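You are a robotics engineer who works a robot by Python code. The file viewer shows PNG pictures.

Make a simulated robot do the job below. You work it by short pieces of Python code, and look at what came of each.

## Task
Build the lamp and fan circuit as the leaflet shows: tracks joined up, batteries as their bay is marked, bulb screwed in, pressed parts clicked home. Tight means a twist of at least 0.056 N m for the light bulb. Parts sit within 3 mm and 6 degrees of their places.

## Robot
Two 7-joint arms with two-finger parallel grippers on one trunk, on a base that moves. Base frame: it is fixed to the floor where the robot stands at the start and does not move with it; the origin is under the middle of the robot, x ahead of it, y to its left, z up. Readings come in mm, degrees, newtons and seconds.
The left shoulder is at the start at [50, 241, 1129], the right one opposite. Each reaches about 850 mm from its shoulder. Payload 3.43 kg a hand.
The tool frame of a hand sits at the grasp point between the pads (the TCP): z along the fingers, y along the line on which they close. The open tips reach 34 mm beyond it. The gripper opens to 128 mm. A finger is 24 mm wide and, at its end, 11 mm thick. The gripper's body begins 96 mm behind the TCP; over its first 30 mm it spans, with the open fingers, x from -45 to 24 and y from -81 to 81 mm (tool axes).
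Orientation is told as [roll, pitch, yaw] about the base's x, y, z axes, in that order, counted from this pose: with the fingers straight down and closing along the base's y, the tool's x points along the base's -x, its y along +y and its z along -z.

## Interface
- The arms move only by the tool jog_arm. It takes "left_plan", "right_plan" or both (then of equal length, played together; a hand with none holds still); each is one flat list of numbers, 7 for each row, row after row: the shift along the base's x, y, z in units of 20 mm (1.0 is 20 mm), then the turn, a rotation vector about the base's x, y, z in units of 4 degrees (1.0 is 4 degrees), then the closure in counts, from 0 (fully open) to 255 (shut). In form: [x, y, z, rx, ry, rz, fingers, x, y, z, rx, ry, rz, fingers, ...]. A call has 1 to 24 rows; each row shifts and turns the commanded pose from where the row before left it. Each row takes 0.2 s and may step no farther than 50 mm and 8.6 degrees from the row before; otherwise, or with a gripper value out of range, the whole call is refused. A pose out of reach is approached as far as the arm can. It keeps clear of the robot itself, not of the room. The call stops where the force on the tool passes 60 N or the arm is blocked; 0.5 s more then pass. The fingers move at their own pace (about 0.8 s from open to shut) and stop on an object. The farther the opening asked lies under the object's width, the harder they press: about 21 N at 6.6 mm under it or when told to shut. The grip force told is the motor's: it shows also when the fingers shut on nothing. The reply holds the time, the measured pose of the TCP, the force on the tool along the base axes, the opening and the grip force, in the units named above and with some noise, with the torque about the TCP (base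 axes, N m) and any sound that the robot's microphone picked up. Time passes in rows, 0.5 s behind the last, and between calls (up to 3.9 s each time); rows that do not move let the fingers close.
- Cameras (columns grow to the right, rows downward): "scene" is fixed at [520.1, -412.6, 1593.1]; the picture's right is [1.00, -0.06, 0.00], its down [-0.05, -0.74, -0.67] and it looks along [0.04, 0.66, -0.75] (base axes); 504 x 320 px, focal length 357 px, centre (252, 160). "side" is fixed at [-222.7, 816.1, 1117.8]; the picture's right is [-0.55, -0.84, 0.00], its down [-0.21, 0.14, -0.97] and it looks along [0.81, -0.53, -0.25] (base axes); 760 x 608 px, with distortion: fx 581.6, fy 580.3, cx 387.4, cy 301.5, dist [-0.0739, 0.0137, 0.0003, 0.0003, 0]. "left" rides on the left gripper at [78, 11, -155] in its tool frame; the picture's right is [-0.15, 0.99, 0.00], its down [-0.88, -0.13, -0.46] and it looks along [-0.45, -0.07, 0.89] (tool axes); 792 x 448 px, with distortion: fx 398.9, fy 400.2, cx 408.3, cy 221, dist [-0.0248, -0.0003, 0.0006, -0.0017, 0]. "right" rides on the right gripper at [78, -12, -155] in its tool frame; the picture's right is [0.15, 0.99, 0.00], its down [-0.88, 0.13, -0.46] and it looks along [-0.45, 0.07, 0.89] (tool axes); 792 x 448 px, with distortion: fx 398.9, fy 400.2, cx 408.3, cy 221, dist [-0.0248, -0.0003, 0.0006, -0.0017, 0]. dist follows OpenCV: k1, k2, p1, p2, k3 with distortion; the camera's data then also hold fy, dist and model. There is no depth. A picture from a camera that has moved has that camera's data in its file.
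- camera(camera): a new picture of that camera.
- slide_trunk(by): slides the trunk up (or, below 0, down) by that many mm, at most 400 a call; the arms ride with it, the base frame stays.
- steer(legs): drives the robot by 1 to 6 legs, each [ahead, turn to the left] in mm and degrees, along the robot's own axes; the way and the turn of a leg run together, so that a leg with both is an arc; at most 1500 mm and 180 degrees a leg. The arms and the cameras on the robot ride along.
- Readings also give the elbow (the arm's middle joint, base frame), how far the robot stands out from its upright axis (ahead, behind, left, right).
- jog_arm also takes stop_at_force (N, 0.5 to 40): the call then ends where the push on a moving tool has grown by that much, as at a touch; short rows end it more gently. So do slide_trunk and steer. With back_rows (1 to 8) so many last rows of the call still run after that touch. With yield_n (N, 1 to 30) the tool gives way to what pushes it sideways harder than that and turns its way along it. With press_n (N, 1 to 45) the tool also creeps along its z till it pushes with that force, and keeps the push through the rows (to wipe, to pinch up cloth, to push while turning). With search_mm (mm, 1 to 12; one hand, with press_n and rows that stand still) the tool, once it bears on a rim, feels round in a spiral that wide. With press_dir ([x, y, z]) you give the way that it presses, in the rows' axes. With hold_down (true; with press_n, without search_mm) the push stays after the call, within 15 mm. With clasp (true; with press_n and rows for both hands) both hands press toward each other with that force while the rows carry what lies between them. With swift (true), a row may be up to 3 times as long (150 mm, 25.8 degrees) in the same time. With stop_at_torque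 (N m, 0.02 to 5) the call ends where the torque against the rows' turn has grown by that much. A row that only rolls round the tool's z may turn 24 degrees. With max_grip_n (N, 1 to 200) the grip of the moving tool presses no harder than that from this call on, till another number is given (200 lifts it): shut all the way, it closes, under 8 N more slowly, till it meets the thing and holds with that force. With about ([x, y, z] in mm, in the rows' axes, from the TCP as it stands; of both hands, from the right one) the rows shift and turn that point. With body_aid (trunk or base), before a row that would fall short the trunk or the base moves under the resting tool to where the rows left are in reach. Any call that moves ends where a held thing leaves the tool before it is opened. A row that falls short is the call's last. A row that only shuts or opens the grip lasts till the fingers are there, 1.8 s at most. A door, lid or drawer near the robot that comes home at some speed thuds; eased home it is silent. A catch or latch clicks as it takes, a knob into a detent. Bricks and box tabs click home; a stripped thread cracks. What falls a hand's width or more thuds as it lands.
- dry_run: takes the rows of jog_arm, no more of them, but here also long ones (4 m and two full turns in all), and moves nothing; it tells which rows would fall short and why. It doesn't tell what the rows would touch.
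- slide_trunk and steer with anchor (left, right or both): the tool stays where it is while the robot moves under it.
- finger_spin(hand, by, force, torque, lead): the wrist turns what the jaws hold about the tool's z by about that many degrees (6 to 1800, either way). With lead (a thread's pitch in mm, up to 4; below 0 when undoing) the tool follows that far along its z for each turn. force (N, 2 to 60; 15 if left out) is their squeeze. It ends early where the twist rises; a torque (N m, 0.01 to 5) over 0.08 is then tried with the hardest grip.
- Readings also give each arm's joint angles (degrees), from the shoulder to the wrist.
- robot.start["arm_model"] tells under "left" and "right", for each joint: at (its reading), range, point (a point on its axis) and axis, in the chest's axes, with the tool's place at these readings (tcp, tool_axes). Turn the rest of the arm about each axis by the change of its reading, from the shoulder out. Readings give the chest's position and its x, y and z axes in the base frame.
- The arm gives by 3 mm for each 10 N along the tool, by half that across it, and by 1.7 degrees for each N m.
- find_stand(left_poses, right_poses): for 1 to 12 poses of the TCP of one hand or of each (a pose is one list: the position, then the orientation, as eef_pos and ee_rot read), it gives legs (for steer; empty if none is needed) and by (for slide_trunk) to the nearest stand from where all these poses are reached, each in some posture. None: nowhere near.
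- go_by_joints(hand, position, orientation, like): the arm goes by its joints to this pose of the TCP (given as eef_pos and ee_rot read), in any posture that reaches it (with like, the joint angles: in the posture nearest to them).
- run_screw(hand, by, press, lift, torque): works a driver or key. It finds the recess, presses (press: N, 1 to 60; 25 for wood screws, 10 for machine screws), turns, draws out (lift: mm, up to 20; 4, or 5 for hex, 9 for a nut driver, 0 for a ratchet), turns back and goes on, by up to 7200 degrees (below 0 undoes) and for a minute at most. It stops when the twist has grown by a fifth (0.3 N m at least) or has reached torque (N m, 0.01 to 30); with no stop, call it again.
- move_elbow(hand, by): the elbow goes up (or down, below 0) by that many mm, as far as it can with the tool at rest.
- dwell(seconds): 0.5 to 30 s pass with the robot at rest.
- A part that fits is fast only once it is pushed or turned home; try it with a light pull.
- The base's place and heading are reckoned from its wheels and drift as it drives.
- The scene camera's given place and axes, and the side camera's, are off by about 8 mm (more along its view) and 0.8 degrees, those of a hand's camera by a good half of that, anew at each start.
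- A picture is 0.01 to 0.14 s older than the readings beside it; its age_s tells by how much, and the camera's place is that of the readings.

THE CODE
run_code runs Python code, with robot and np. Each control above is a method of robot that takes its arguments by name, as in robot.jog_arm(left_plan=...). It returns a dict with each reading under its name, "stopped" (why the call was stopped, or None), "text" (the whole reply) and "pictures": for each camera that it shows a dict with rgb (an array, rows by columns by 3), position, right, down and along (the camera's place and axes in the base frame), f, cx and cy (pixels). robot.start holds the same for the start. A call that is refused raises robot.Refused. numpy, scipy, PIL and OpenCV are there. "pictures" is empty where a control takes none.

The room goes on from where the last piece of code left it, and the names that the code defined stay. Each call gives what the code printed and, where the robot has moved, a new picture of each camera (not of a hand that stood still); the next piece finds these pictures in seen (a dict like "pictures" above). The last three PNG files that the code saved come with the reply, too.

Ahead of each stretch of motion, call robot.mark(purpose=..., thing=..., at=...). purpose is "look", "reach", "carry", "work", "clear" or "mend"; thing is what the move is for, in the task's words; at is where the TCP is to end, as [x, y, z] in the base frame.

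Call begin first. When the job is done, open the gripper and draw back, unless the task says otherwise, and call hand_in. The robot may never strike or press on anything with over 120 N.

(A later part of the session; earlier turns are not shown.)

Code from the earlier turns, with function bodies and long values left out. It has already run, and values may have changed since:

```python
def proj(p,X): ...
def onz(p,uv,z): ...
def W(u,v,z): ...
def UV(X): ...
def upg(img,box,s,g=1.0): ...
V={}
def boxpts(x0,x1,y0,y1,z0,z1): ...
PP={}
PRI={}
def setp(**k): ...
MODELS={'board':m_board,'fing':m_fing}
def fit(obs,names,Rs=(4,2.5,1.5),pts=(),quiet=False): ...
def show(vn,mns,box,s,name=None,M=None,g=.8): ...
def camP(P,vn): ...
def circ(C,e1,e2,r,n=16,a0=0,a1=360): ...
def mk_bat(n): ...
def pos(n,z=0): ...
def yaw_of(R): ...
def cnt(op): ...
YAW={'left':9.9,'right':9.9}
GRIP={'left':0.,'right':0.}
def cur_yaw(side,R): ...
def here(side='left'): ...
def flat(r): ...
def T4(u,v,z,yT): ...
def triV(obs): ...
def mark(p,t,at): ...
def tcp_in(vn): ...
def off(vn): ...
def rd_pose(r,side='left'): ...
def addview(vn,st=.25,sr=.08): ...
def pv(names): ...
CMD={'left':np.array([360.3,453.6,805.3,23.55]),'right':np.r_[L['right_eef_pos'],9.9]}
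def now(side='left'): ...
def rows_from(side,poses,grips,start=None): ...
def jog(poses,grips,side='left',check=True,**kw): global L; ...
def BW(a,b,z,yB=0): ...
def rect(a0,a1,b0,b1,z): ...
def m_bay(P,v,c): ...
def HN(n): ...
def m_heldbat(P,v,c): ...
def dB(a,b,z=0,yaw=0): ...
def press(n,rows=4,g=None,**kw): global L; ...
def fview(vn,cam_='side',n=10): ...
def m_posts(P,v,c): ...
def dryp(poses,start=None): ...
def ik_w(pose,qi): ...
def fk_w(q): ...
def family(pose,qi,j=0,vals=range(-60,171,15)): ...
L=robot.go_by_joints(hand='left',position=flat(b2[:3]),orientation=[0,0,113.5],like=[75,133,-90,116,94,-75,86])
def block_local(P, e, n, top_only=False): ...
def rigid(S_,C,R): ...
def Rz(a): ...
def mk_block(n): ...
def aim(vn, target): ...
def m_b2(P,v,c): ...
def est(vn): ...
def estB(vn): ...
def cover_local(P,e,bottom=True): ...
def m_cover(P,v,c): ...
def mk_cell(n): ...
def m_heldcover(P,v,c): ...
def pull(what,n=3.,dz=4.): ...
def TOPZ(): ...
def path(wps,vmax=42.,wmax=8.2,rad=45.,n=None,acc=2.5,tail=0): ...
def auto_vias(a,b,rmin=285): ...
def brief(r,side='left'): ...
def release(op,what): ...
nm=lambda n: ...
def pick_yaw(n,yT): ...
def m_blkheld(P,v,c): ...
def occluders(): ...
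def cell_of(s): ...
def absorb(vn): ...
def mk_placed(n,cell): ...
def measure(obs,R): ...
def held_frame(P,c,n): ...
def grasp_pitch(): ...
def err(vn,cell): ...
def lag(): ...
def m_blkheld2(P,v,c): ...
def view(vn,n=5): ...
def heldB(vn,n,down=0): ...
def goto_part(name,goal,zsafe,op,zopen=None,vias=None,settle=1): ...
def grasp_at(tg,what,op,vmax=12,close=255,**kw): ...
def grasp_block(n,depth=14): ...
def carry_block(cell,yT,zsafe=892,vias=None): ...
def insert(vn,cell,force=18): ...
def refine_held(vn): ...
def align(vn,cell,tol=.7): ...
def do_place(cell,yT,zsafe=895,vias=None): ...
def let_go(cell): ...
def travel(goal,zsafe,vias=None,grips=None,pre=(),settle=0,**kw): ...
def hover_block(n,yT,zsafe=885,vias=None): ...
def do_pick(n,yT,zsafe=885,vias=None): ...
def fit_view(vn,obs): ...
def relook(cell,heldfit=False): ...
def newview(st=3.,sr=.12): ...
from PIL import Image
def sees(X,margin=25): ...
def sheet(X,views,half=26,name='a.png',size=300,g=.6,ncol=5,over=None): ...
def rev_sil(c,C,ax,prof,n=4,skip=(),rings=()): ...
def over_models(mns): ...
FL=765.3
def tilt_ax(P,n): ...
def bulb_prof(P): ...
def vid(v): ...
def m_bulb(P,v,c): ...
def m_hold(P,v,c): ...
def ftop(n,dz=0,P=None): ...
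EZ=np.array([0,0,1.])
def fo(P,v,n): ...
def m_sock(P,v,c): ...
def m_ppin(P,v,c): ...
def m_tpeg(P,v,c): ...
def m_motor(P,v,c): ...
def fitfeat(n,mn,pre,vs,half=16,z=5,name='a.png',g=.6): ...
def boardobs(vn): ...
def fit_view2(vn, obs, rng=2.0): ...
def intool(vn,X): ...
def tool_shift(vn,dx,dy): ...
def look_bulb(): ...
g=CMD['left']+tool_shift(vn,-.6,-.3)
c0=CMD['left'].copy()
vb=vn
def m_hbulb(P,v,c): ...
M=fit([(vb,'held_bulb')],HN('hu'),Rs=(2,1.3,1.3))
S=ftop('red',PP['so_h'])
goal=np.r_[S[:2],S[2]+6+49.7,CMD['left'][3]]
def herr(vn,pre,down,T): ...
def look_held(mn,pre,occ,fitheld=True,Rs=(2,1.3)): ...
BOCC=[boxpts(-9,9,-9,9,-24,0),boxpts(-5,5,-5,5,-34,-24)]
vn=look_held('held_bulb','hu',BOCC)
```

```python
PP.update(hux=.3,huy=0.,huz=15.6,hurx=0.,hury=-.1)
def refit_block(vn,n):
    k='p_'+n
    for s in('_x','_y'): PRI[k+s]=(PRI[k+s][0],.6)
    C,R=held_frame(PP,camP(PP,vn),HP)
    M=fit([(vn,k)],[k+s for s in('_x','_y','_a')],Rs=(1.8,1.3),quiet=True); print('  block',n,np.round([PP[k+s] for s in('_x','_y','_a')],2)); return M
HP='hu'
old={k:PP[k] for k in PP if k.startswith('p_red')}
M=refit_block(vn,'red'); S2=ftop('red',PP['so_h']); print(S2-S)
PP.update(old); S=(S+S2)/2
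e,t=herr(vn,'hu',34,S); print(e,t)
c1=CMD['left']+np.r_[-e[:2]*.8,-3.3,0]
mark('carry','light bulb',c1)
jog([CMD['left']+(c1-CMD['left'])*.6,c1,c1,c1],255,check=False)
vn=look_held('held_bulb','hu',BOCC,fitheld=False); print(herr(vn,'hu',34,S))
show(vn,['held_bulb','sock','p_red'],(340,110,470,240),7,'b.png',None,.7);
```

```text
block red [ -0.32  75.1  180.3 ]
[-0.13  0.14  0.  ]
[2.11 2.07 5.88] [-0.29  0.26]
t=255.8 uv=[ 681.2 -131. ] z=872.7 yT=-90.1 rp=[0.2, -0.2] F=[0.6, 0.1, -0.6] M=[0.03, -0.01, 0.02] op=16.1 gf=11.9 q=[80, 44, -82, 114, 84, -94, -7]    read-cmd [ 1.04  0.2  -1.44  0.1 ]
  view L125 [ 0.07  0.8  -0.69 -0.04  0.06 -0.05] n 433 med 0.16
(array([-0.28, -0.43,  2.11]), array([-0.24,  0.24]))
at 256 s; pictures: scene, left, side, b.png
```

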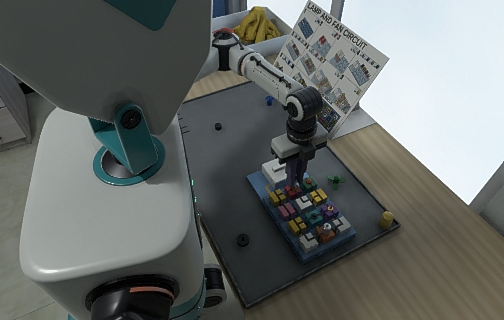

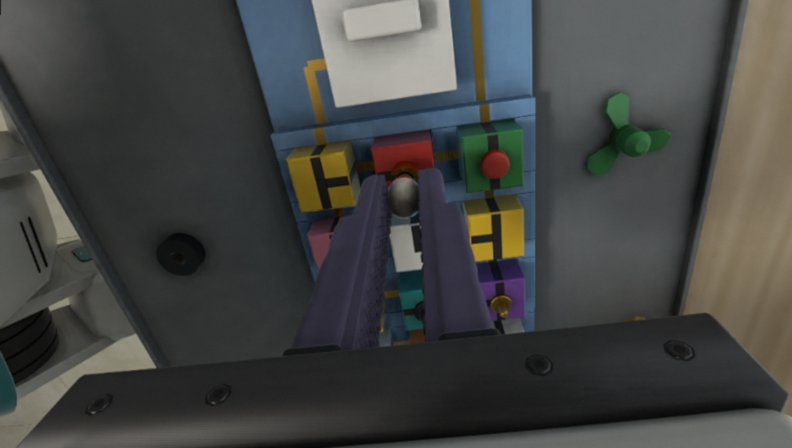

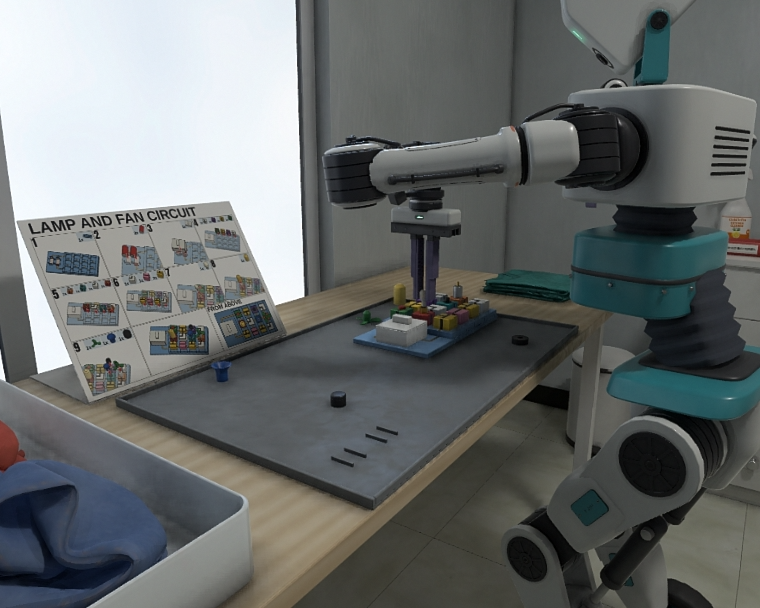

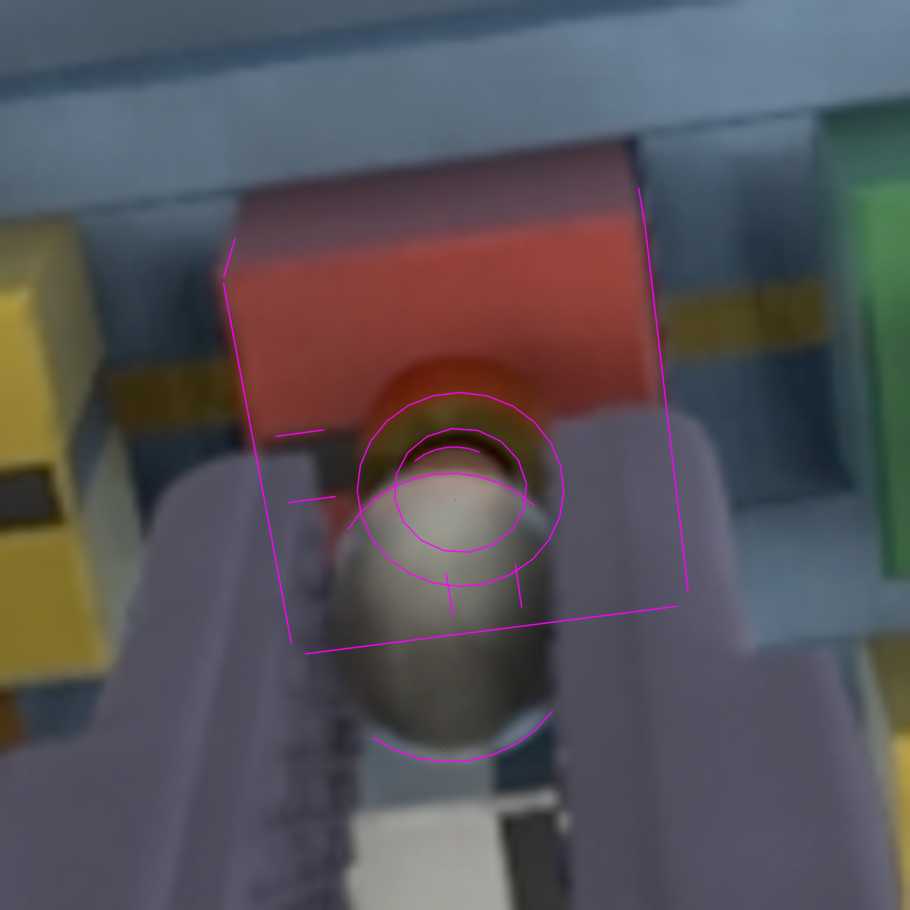

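```python
c1=CMD['left']+[.15,.25,0,0]
mark('carry','light bulb (into its socket)',c1-[0,0,6,0])
jog([c1-[0,0,z,0] for z in np.arange(1,13.1,1)],255,stop_at_force=2.5,check=False)
print(L['stopped']); 
if L['stopped']: CMD['left'][2]=here()[2]+.5
vn=look_held('held_bulb','hu',BOCC,fitheld=False); print(herr(vn,'hu',34,S))
show(vn,['held_bulb','sock','p_red'],(340,110,470,240),7,'b.png',None,.7)
fview('S33','side'); upg(V['S33']['rgb'],(395,275,455,335),15,.6).save('a.png')
```

```text
t=258.3 uv=[ 679.8 -131.6] z=867.2 yT=-90.1 rp=[0.3, -0.3] F=[1.0, 0.3, 0.8] M=[0.01, -0.06, 0.0] op=16.1 gf=11.9 q=[79, 44, -82, 114, 83, -94, -7] stopped in row 10 (left hand): the force on the tool changed by as much as    read-cmd [-0.21 -1.15  6.06  0.1 ]
stopped in row 10 (left hand): the force on the tool changed by as much as was asked; the commanded pose now lies on the row's line, as far along as the tool got
  view L126 [-0.04  0.48 -1.21  0.01  0.08 -0.06] n 408 med 0.15
(array([-0.14, -0.51, -4.85]), array([-0.35,  0.24]))
at 258 s; pictures: scene, left, side, b.png, a.png
```

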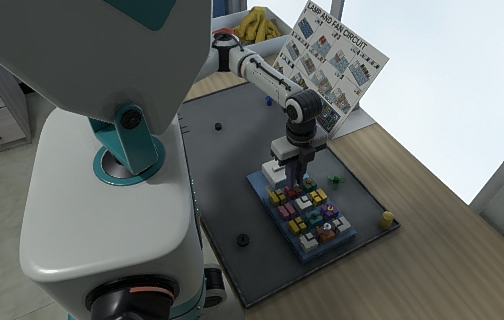

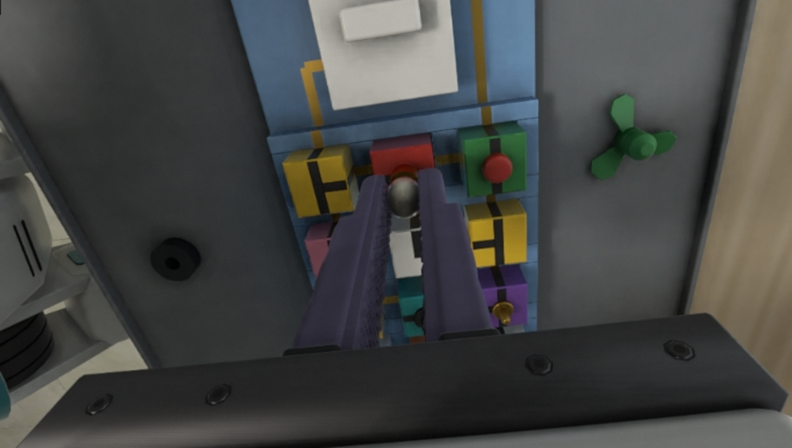

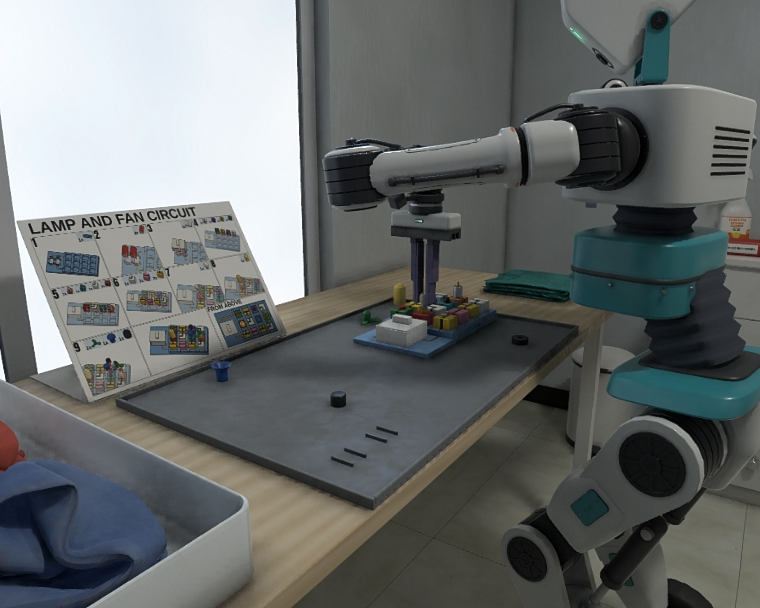

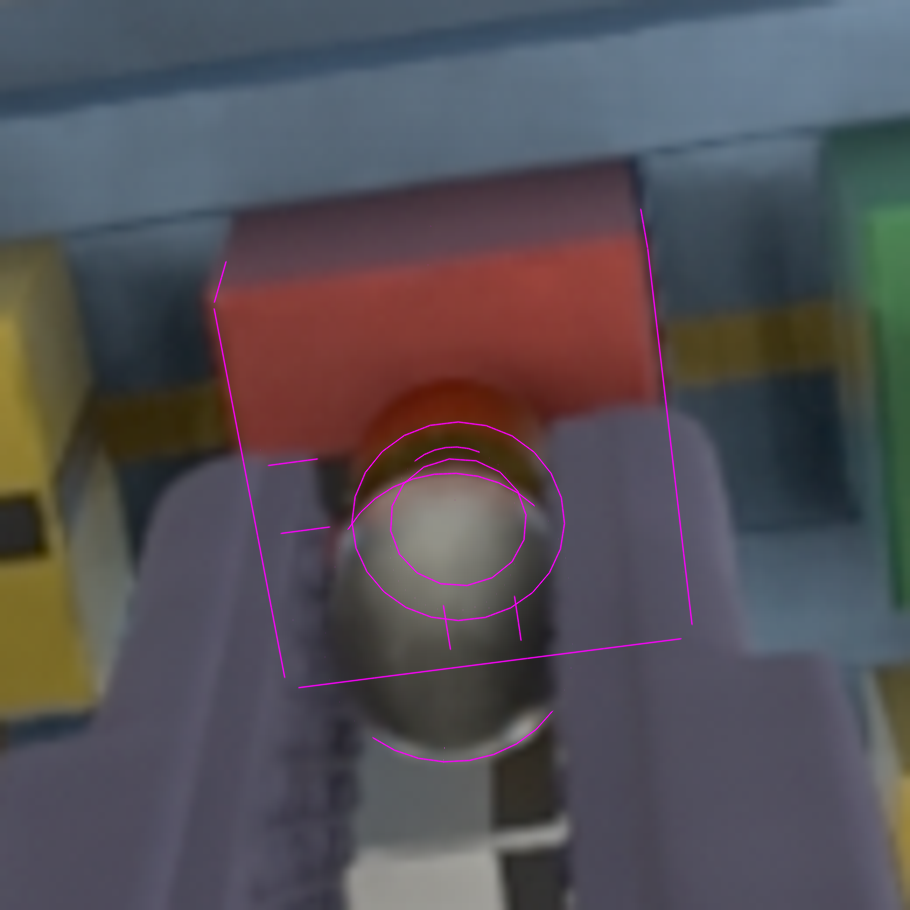

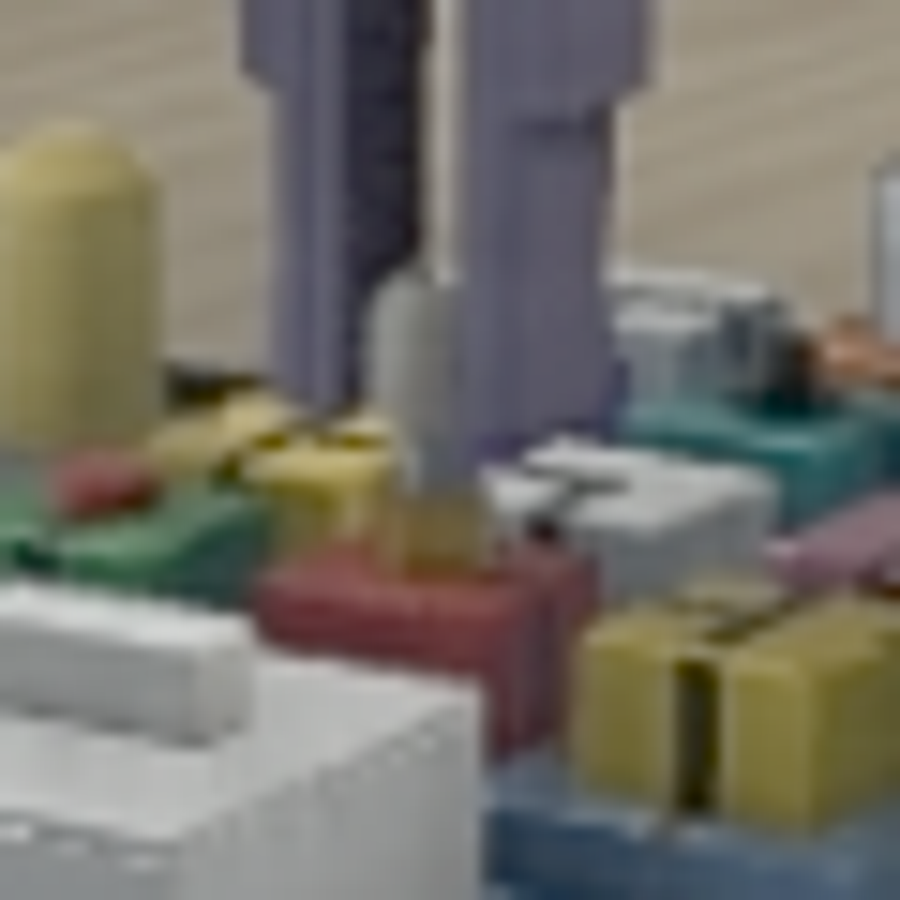

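```python
mark('work','light bulb (screw in)',here()-[0,0,4,0])
z_before=here()[2]
L=robot.finger_spin(hand='left',by=720,force=15,torque=0.08,lead=1.8)
print(L['text']); print(here(), CMD['left'])
```

```text
time_s: 302.0
left_eef_pos: [678.1, 148.5, 863.8]
left_ee_rot: [-0.3, -0.5, -67.3]
left_force: [0.0, -0.1, -0.2]
left_mean force: [-0.29, 0.23, 0.26]
left_moment: [0.0, 0.02, 0.01]
left_opening: 25.9
left_finger_force: 0.1
left_joint angles: [61.4, 39.5, -60.7, 113.8, 73.8, -107.0, -10.9]
left_elbow: [502.1, 377.9, 1014.6]
right_eef_pos: [698.9, -421.6, 1029.6]
right_ee_rot: [0.0, -0.1, 9.9]
right_force: [0.6, 0.2, -0.4]
right_mean force: [-0.06, 0.01, 0.04]
right_moment: [-0.02, -0.01, 0.0]
right_opening: 128.0
right_finger_force: 0.0
right_joint angles: [114.8, 84.2, -88.2, 117.4, -74.8, 112.1, -143.8]
right_elbow: [491.9, -608.5, 1147.3]
trunk travel left (down, up): [-297.0, 104.0]
robot x, y, heading: [305.9, -84.8, 9.9]
stands out: [477.0, 280.0, 494.0, 609.0]
chest position: [303.5, -85.9, 1125.4]
chest axes: [[0.9851, 0.1721, 0.0], [-0.1721, 0.9851, 0.0], [0.0, 0.0, 1.0]]
fingers rolled: 720.0
strokes: 6
[678.1 148.5 863.8 -67.3] [676.61 149.15 867.7  -66.9 ]
at 302 s; pictures: scene, left, side
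```

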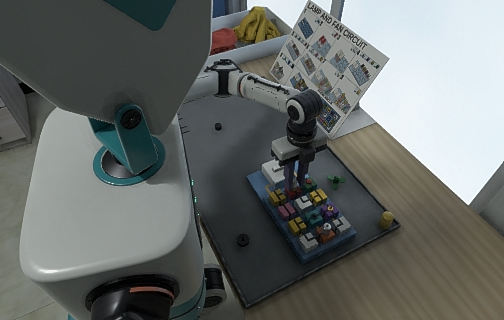

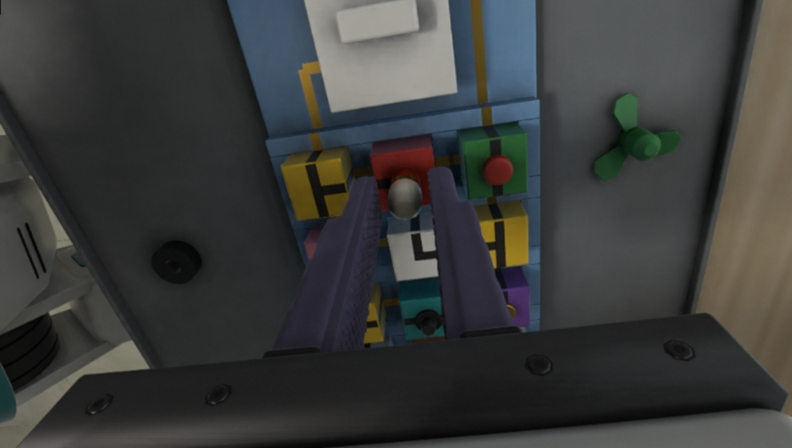

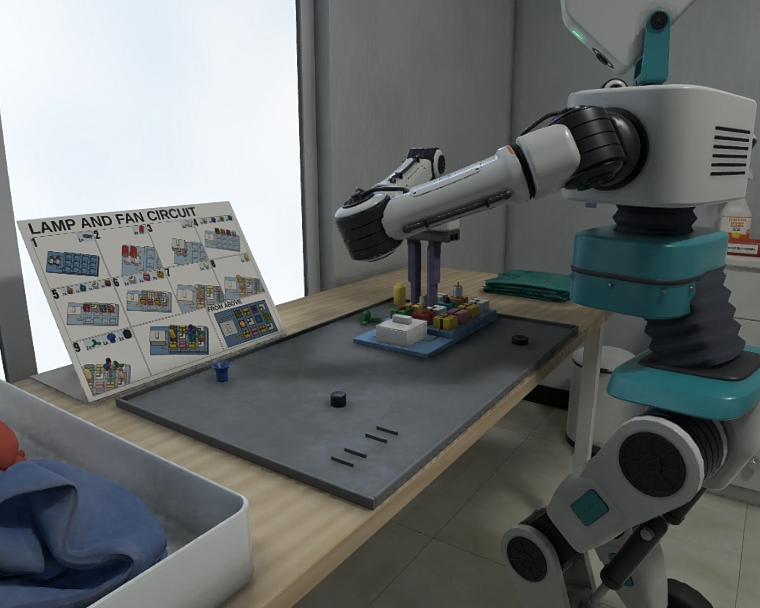

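```python
CMD['left'][2]=864.1; GRIP['left']=cnt(25.9)
def newview_wide():
    vn=newview()
    for s in('rx','ry'): PRI[vn+s]=(0,.5)
    return vn
def m_bulb2(P,v,c):
    C=ftop('red',P['b2_h'],P)+[P['b2_dx'],P['b2_dy'],0]; return rev_sil(c,C,EZ,bulb_prof(P),n=6)
m_bulb2.trim=.1; MODELS['held_b2']=m_bulb2
def look_in(name='a.png'):
    vn=newview_wide(); V[vn]['occ']=occluders()+[boxpts(-9,9,-9,9,0,40)+ftop('red')]
    fit_view2(vn,boardobs(vn)); refit_block(vn,'red')
    setp(b2_h=(PP.get('b2_h',37),3),b2_dx=(0,.1),b2_dy=(0,.1))
    M=fit([(vn,'held_b2')],['b2_h','b2_dx','b2_dy'],Rs=(4,2,1.3))
    print('bulb in tool',intool(vn,ftop('red',PP['b2_h'])))
    show(vn,['held_b2','sock','p_red'],(340,110,470,240),7,name,M,.7); return vn
vn=look_in()
fview('S34','side'); Image.fromarray(np.hstack([np.array(upg(V[k]['rgb'],(405,280,445,325),18,.6)) for k in('S33','S34')])).save('b.png')
```

```text
view L127 [ 0.32  1.11 -0.72  0.08 -0.09 -0.06] n 407 med 0.13
  block red [ -0.04  75.   180.18]
b2_h=37.91(0.36) b2_dx=0.04(0.08) b2_dy=0.01(0.10)
L127/held_b2:n30,m0.18
bulb in tool [ 0.1   0.23 14.27]
at 302 s; pictures: a.png, b.png
```

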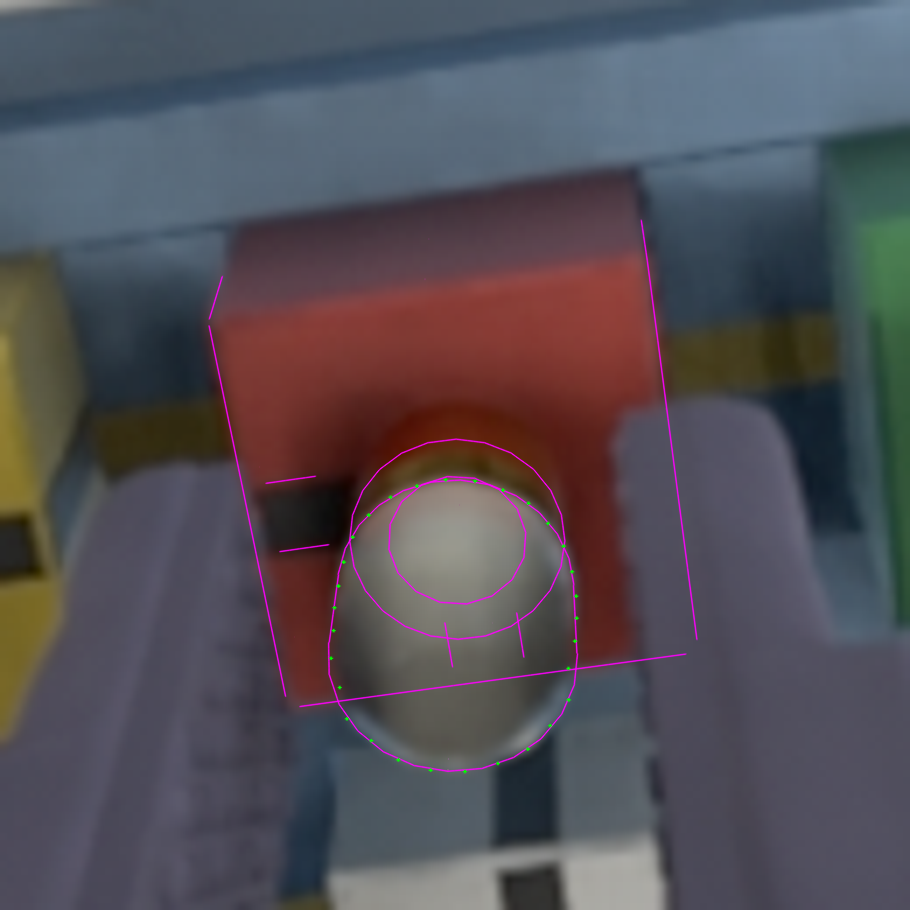

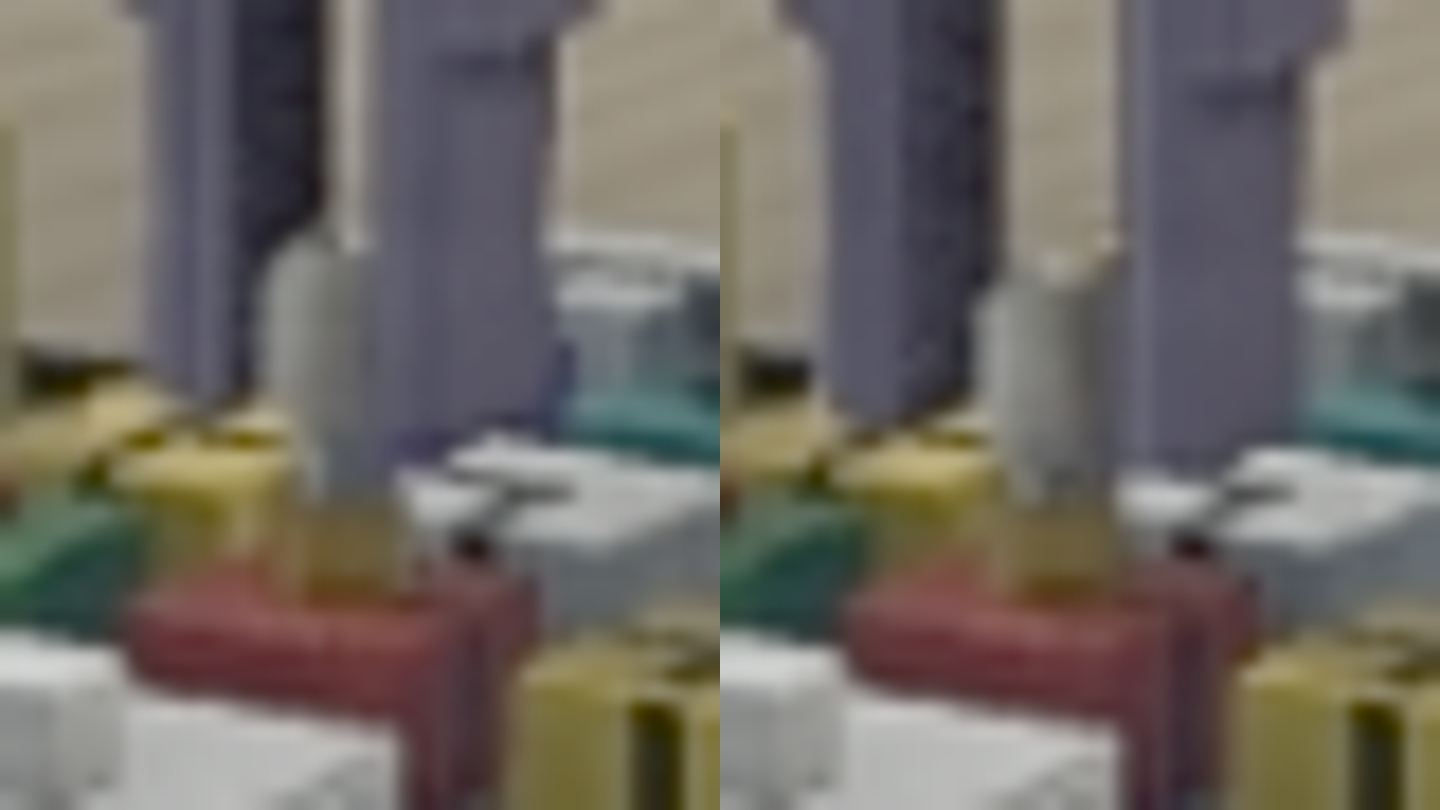

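```python
mark('work','light bulb (screw in till tight)',here()-[0,0,3,0])
L=robot.finger_spin(hand='left',by=1080,force=15,torque=0.08,lead=1.3)
print('\n'.join(l for l in L['text'].split('\n') if not l.startswith('right'))); print(here(), CMD['left'], L['stopped'])
```

```text
time_s: 334.2
left_eef_pos: [676.4, 149.2, 861.1]
left_ee_rot: [-0.5, -0.4, -11.5]
left_force: [0.4, -0.4, 0.3]
left_mean force: [0.06, 0.1, -0.13]
left_moment: [0.03, -0.01, 0.02]
left_opening: 26.2
left_finger_force: 0.0
left_joint angles: [53.4, 35.7, -50.9, 114.3, 68.0, -113.8, 42.3]
left_elbow: [496.8, 362.9, 980.1]
trunk travel left (down, up): [-297.0, 104.0]
robot x, y, heading: [305.9, -84.8, 9.9]
stands out: [455.0, 280.0, 481.0, 609.0]
chest position: [303.5, -85.9, 1125.4]
chest axes: [[0.9851, 0.1721, 0.0], [-0.1721, 0.9851, 0.0], [0.0, 0.0, 1.0]]
fingers rolled: 349.0
strokes: 5
stopped: the twist at the wrist rose to the torque asked for
[676.4 149.2 861.1 -11.5] [676.61 149.15 864.1  -66.9 ] the twist at the wrist rose to the torque asked for
at 334 s; pictures: scene, left, side
```

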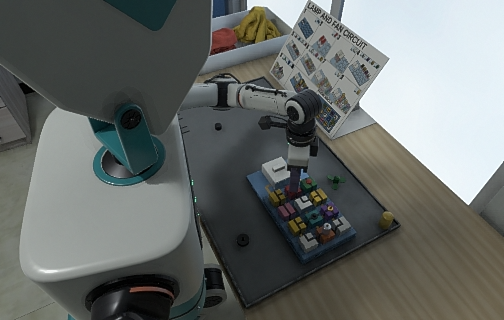

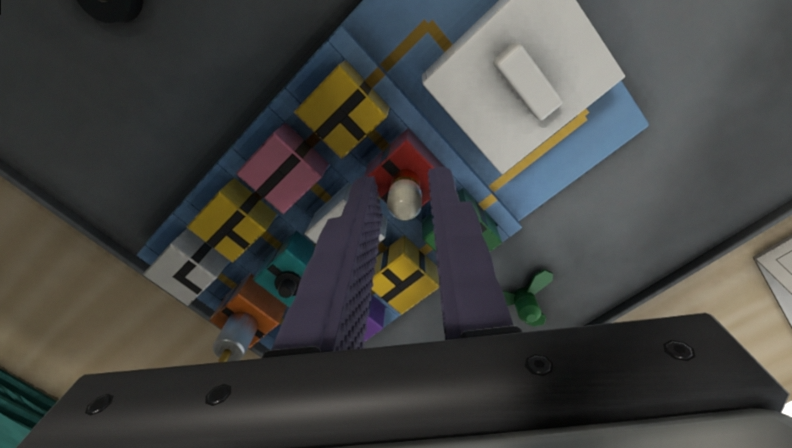

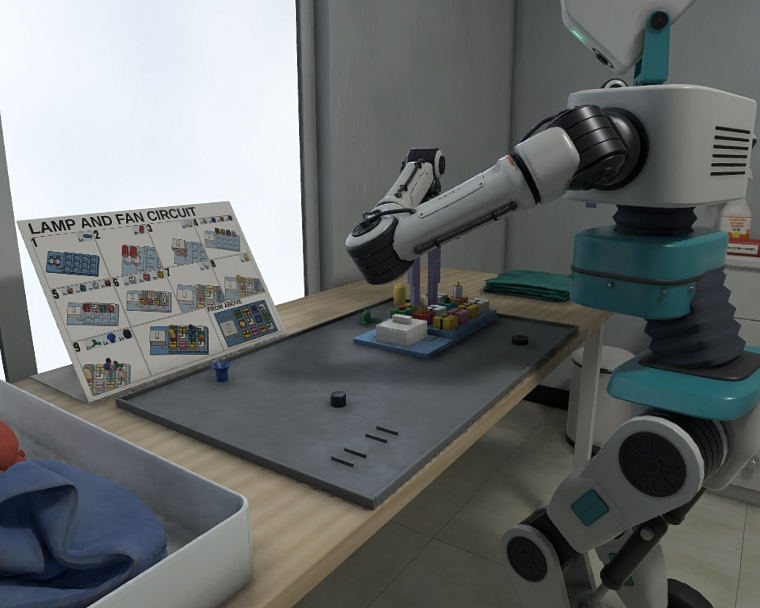

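```python
CMD['left'][2]=861.6; CMD['left'][3]=-11.6; YAW['left']=-11.6; GRIP['left']=cnt(26.2)
vn=look_in()
fview('S35','side'); Image.fromarray(np.hstack([np.array(upg(V[k]['rgb'],(405,280,445,325),14,.6)) for k in('S33','S34','S35')])).save('b.png')
D=W(835,-305,790); s=sees(D); print([(k,int(d),int(m)) for k,u,d,m in s])
print({k:v['range'] for k,v in enumerate(robot.start['arm_model']['left']['joints'])} if 'joints' in robot.start['arm_model']['left'] else robot.start['arm_model']['left'])
```

```text
  view L128 [-0.56  1.98  0.44 -0.43  0.14  0.26] n 674 med 0.29
  block red [  0.02  74.94 179.93]
b2_h=34.05(0.36) b2_dx=0.02(0.10) b2_dy=0.09(0.08)
L128/held_b2:n30,m0.16
bulb in tool [-1.18 -0.33 16.81]
[('L1', 576, 1), ('L5', 400, 1), ('L6', 389, 1), ('L7', 389, 1), ('L8', 390, 1), ('L19', 431, 1), ('L20', 414, 1), ('L32', 343, 1), ('L33', 333, 1), ('L34', 330, 1), ('L35', 329, 1), ('L36', 329, 1), ('L37', 327, 1), ('L40', 306, 1), ('L41', 307, 1), ('L42', 305, 1), ('L43', 304, 1), ('L44', 303, 1), ('L45', 301, 1), ('L46', 295, 1), ('L47', 295, 1), ('L50', 282, 0), ('L51', 281, 0), ('L52', 280, 0), ('L53', 269, 1), ('L54', 268, 1), ('L57', 296, 1), ('L58', 297, 1), ('L59', 296, 1), ('L60', 296, 1), ('L61', 284, 1), ('L62', 284, 1), ('L63', 406, 1), ('L78', 276, 0), ('L79', 275, 0), ('L80', 263, 0), ('L81', 262, 0), ('L84', 345, 1), ('L85', 345, 1), ('L86', 336, 1), ('L87', 334, 1), ('L97', 365, 1), ('L98', 367, 1), ('L106', 353, 1), ('L107', 356, 1), ('L108', 348, 1), ('L109', 354, 1), ('L115', 352, 1), ('L116', 352, 1), ('L117', 350, 1), ('L118', 343, 1), ('L119', 344, 1), ('L124', 377, 1), ('L125', 375, 1), ('L126', 371, 1), ('L127', 368, 1), ('L128', 388, 1)]
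{'at': [-18.64, 122.15, 32.79, 126.28, 120.74, -80.48, 48.11], 'range': [[-66.0, 170.0], [-23.0, 147.0], [-147.0, 147.0], [2.0, 144.0], [-164.0, 164.0], [-115.0, 115.0], [-172.0, 172.0]], 'point': [[50.0, 176.7, 0.0], [50.0, 241.1, 0.0], [65.8, 319.9, 46.9], [121.6, 497.8, 159.6], [198.8, 437.7, 153.9], [333.4, 288.1, 120.3], [333.4, 288.1, 65.3]], 'axis': [[0.0, -1.0, 0.0], [0.9475, 0.0, -0.3197], [-0.1701, -0.8466, -0.5043], [0.2856, 0.4474, -0.8475], [-0.6596, 0.7333, 0.1649], [-0.7436, -0.6687, -0.0005], [-0.0007, 0.0001, 1.0]], 'slides': [False, False, False, False, False, False, False], 'tcp': [333.5, 288.1, -115.7], 'tool_axes': [[-1.0, -0.0014, -0.0007], [-0.0014, 1.0, -0.0001], [0.0007, -0.0001, -1.0]]}
at 334 s; pictures: a.png, b.png
```

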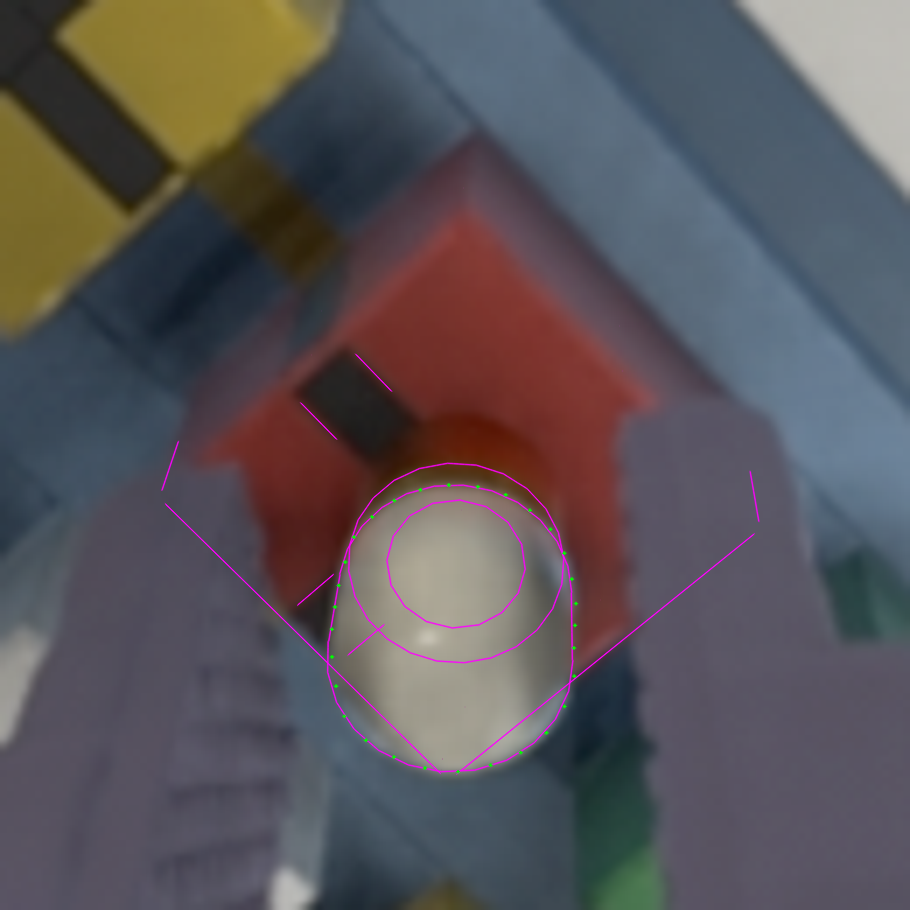

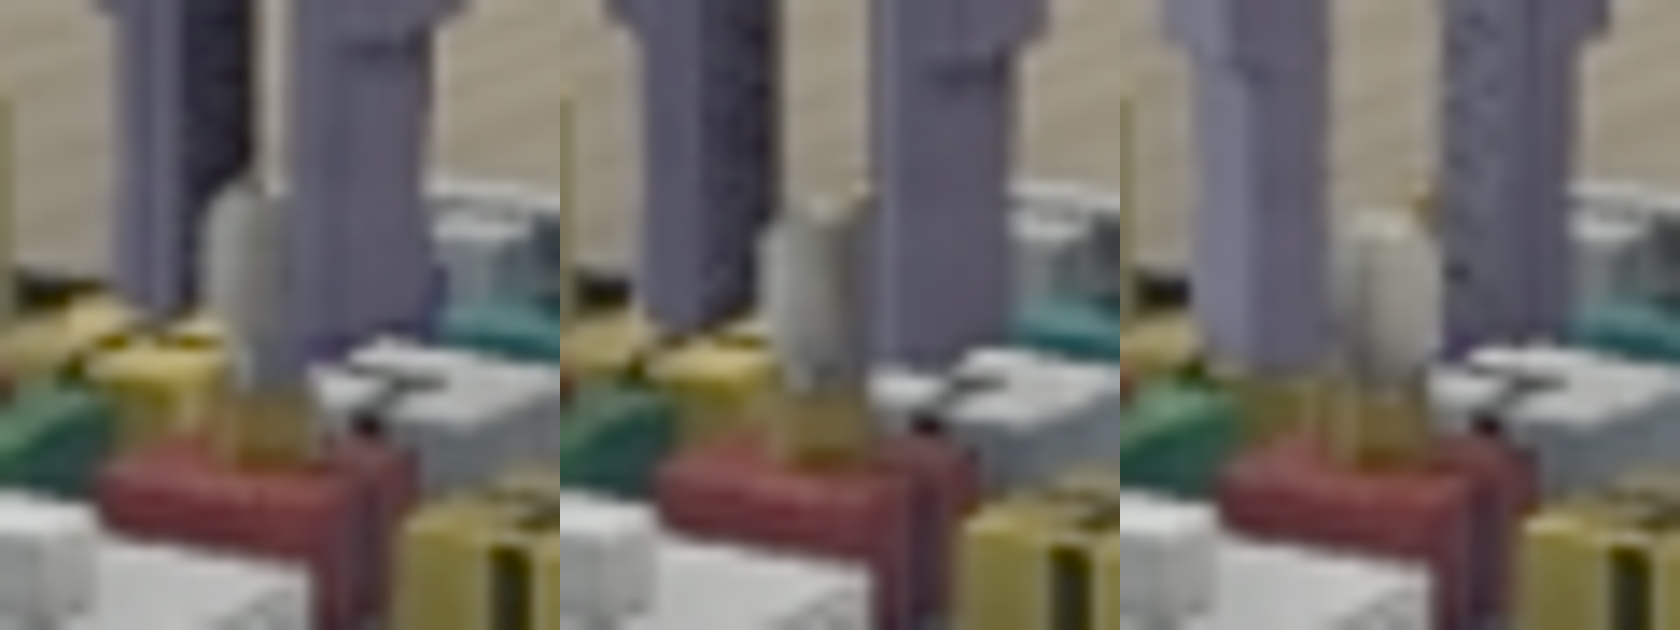

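```python
sheet(W(835,-305,790),['L40','L50','L52','L54','L62','L79','L81','L119','S30','C30'],half=42,name='a.png',g=.7)
F0=W(805,-133,772); print([(k,int(d),int(m)) for k,u,d,m in sees(F0) if m==0])
sheet(F0,['L32','L40','L45','L62','L69','L75','L124','L126','L127','S30'],half=42,name='b.png',g=.6)
H0=W(808,240,780); print([(k,int(d),int(m)) for k,u,d,m in sees(H0) if m==0])
K0=W(603,222,773); print([(k,int(d),int(m)) for k,u,d,m in sees(K0) if m==0])
```

```text
[('L1', 493, 0), ('L31', 331, 0), ('L32', 249, 0), ('L33', 237, 0), ('L34', 232, 0), ('L35', 231, 0), ('L36', 233, 0), ('L37', 230, 0), ('L40', 241, 0), ('L41', 241, 0), ('L42', 236, 0), ('L43', 236, 0), ('L44', 235, 0), ('L45', 232, 0), ('L46', 223, 0), ('L47', 223, 0), ('L48', 297, 0), ('L50', 306, 0), ('L51', 305, 0), ('L52', 304, 0), ('L53', 293, 0), ('L54', 291, 0), ('L57', 290, 0), ('L58', 293, 0), ('L59', 289, 0), ('L60', 290, 0), ('L61', 278, 0), ('L62', 278, 0), ('L115', 283, 0), ('L116', 285, 0), ('L117', 281, 0), ('L118', 270, 0), ('L119', 271, 0), ('L124', 293, 0), ('L125', 290, 0), ('L126', 284, 0), ('L127', 280, 0), ('L128', 310, 0)]
[('L1', 502, 0), ('L17', 291, 0), ('L18', 271, 0), ('L64', 585, 0), ('L88', 303, 0), ('L89', 280, 0), ('L95', 237, 0), ('L96', 210, 0)]
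[('L13', 292, 0), ('L14', 268, 0), ('L15', 385, 0), ('L16', 376, 0), ('L34', 371, 0), ('L35', 371, 0), ('L37', 371, 0), ('L76', 314, 0), ('L77', 277, 0), ('L82', 331, 0), ('L112', 266, 0), ('L113', 244, 0), ('L114', 244, 0)]
at 334 s; pictures: a.png, b.png
```

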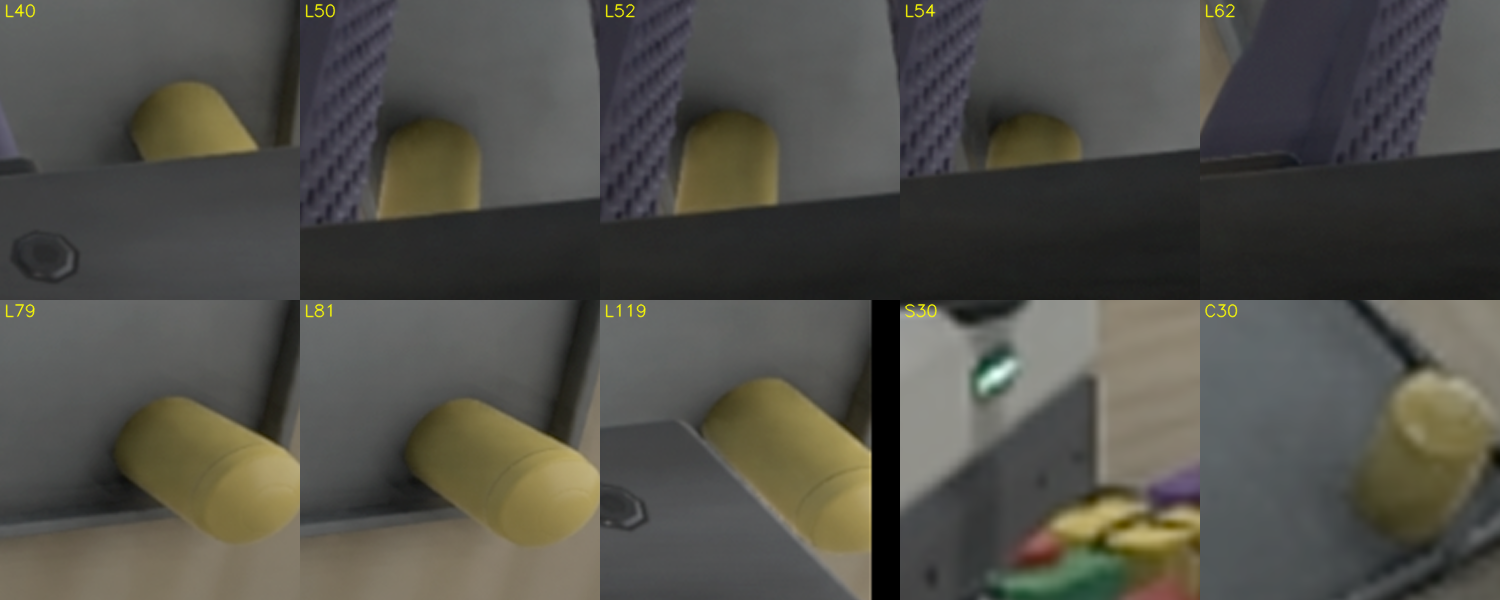

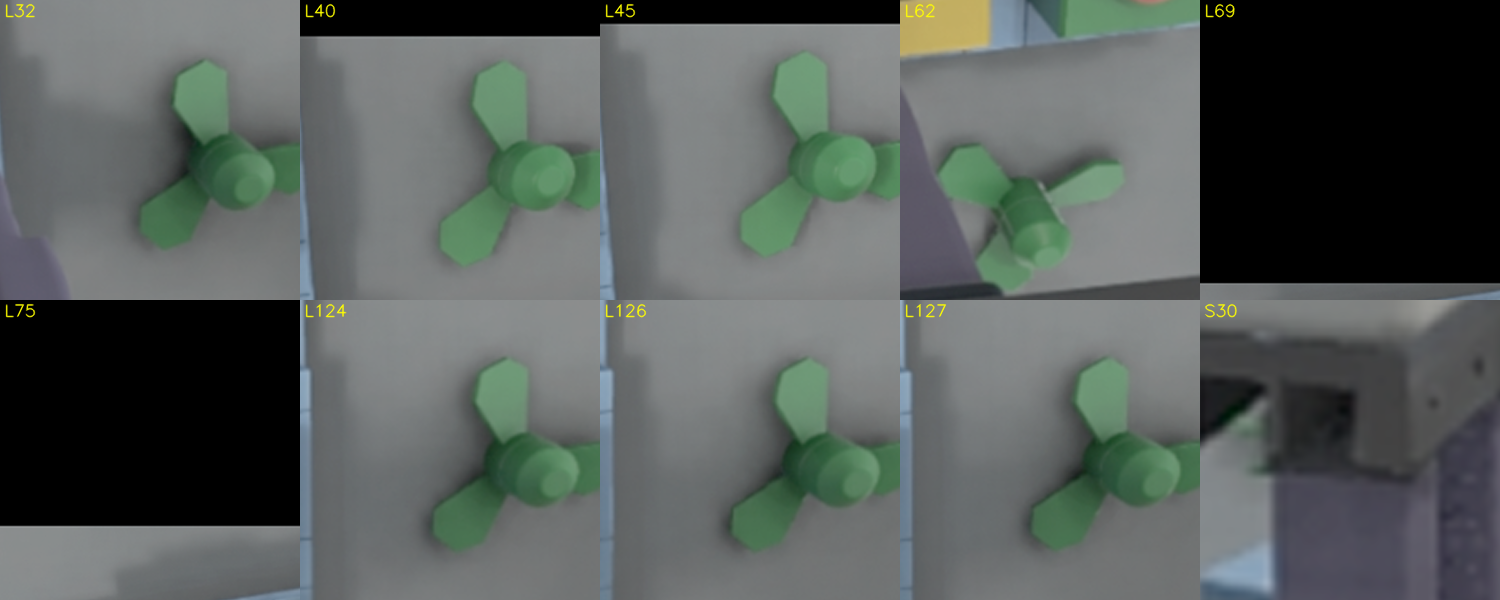

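```python
def dome_prof(P): return [(P['do_R'],0),(P['do_R'],P['do_h1']),(P['do_r2'],P['do_h2']),(P['do_r3'],P['do_h3'])]
def m_dome(P,v,c):
    k=vid(v); return rev_sil(c,[P['do_x']+P.get('d'+k+'x',0),P['do_y']+P.get('d'+k+'y',0),P['do_z']],EZ,dome_prof(P),n=6)
m_dome.trim=.1; MODELS['dome']=m_dome
c=camP(PP,'L81'); u0=proj(c,np.array([W(835,-305,790)]))[0]; d=(W(835,-305,790)-c['position'])@c['along']; h=42*c['f']/d; s=300/(2*h)
uvb=u0+(np.array([452-300,440-300])-149.5)/s; Xb=onz(c,uvb,FL); print(Xb,UV(Xb))
X=np.ravel(Xb)
setp(do_x=(X[0],5),do_y=(X[1],5),do_z=(FL,.4),do_R=(14.5,1.5),do_h1=(48,5),do_r2=(11,2),do_h2=(55,5),do_r3=(5,2),do_h3=(60,5))
vs=['L40','L52','L54','L79','L81','L119','S33','S35','C30']
for k in vs:
    sg=1. if k[0]=='L' else 2.5
    setp(**{'d'+k+'x':(0,sg),'d'+k+'y':(0,sg)})
offs=['d'+k+s for k in vs for s in 'xy']; obs=[(k,'dome') for k in vs]
M=fit(obs,['do_x','do_y','do_h3'],Rs=(8,6,4),quiet=True)
M=fit(obs,[k for k in PP if k.startswith('do_')]+offs,Rs=(4,3,2,1.5))
D=np.array([PP['do_x'],PP['do_y'],795]); print(UV(D))
sheet(D,vs,half=42,name='a.png',g=.7,over=over_models(['dome']))
```

```text
[908.01  48.07 765.3 ] [ 852.97 -315.01  765.3 ]
do_x=909.21(0.54) do_y=47.95(0.42) do_z=765.54(0.35) do_R=14.56(0.06) do_h1=37.62(0.55) do_r2=10.60(0.96) do_h2=51.04(2.49) do_r3=5.44(1.78) do_h3=61.50(3.62) dL40x=0.29(0.50) dL40y=-1.41(0.47) dL52x=-0.42(0.51) dL52y=0.48(0.50) dL54x=1.14(0.56) dL54y=0.26(0.57) dL79x=0.02(0.47) dL79y=1.08(0.42) dL81x=-1.43(0.46) dL81y=-0.35(0.42) dL119x=0.40(0.86) dL119y=-0.11(0.52) dS33x=0.66(1.62) dS33y=0.39(1.26) dS35x=0.69(1.60) dS35y=0.29(1.25) dC30x=-1.12(0.97) dC30y=-0.36(1.04)
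L40/dome:n15,m0.14 L52/dome:n12,m0.18 L54/dome:n9,m0.59 L79/dome:n68,m0.16 L81/dome:n75,m0.14 L119/dome:n4,m0.26 S33/dome:n25,m0.13 S35/dome:n25,m0.16 C30/dome:n25,m0.30
[ 854.03 -315.59  795.  ]
at 334 s; pictures: a.png
```

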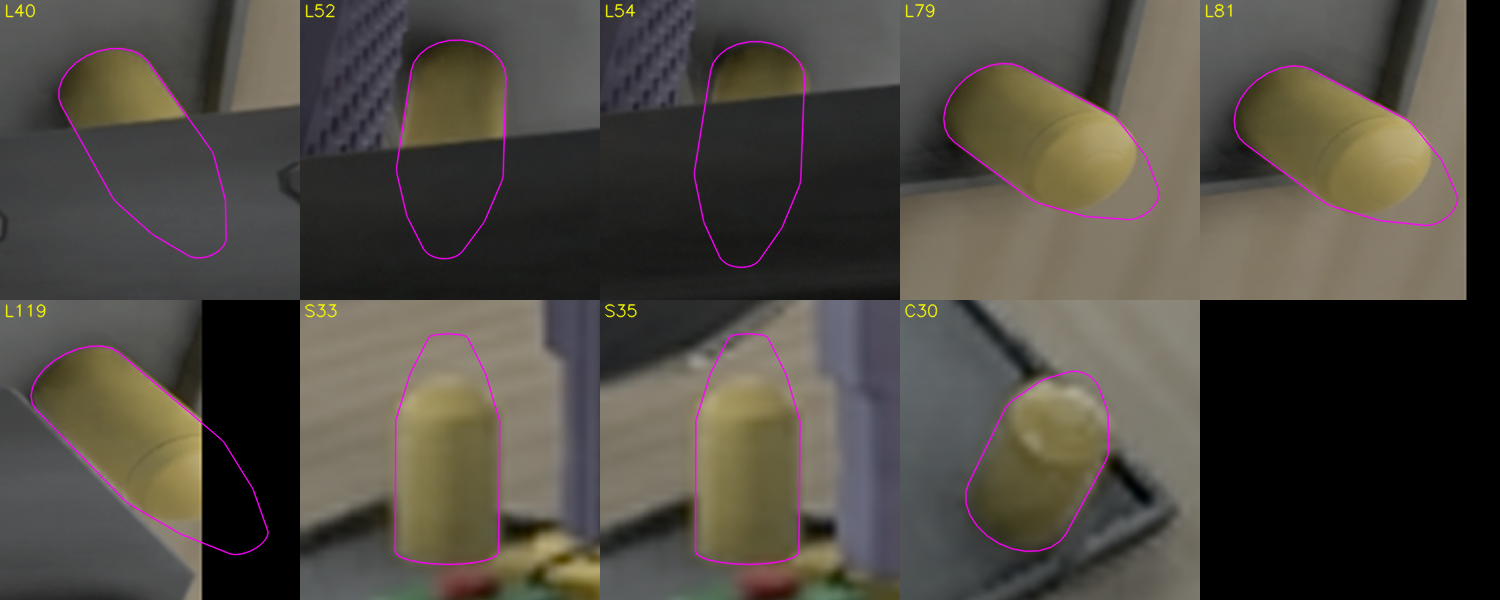

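```python
setp(do_h1=(39,2),do_r2=(11,1.5),do_h2=(45.5,2),do_r3=(5,1.5),do_h3=(49,2))
vs=['L40','L52','L79','L81','S33','S35','C30']
offs=['d'+k+s for k in vs for s in 'xy']; obs=[(k,'dome') for k in vs]
M=fit(obs,[k for k in PP if k.startswith('do_')]+offs,Rs=(3,2,1.5,1.5))
D=np.array([PP['do_x'],PP['do_y'],790]); print(UV(D))
sheet(D,vs,half=36,name='a.png',g=.7,over=over_models(['dome']),ncol=4,size=380)
for yT in (0,-35,-60,-90):
    c0=CMD['left'].copy(); g=np.array([D[0],D[1],820,23.3+yT])
    pl=path([c0,c0+[0,0,45,0],g+[0,0,85,0],g],vmax=45,wmax=8.5)
    r=robot.dry_run(left_plan=flat(rows_from('left',pl,[cnt(45)]*len(pl)))); print(yT,len(pl),r['text'][:400])
```

```text
do_x=908.86(0.59) do_y=47.96(0.49) do_z=765.49(0.35) do_R=14.54(0.06) do_h1=37.67(0.51) do_r2=13.16(0.37) do_h2=43.28(0.44) do_r3=4.94(1.44) do_h3=48.84(1.64) dL40x=0.64(0.54) dL40y=-1.41(0.53) dL52x=-0.10(0.55) dL52y=0.47(0.55) dL79x=0.36(0.50) dL79y=1.08(0.49) dL81x=-1.09(0.50) dL81y=-0.34(0.49) dS33x=0.89(1.61) dS33y=0.47(1.26) dS35x=1.04(1.59) dS35y=0.36(1.25) dC30x=-0.53(0.90) dC30y=0.42(0.85)
L40/dome:n15,m0.15 L52/dome:n12,m0.20 L79/dome:n74,m0.12 L81/dome:n82,m0.15 S33/dome:n24,m0.13 S35/dome:n24,m0.15 C30/dome:n30,m0.29
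[ 853.71 -315.45  790.  ]
0 10 every row is in reach
-35 10 every row is in reach
-60 10 every row is in reach
-90 11 every row is in reach
at 334 s; pictures: scene, side, a.png
```

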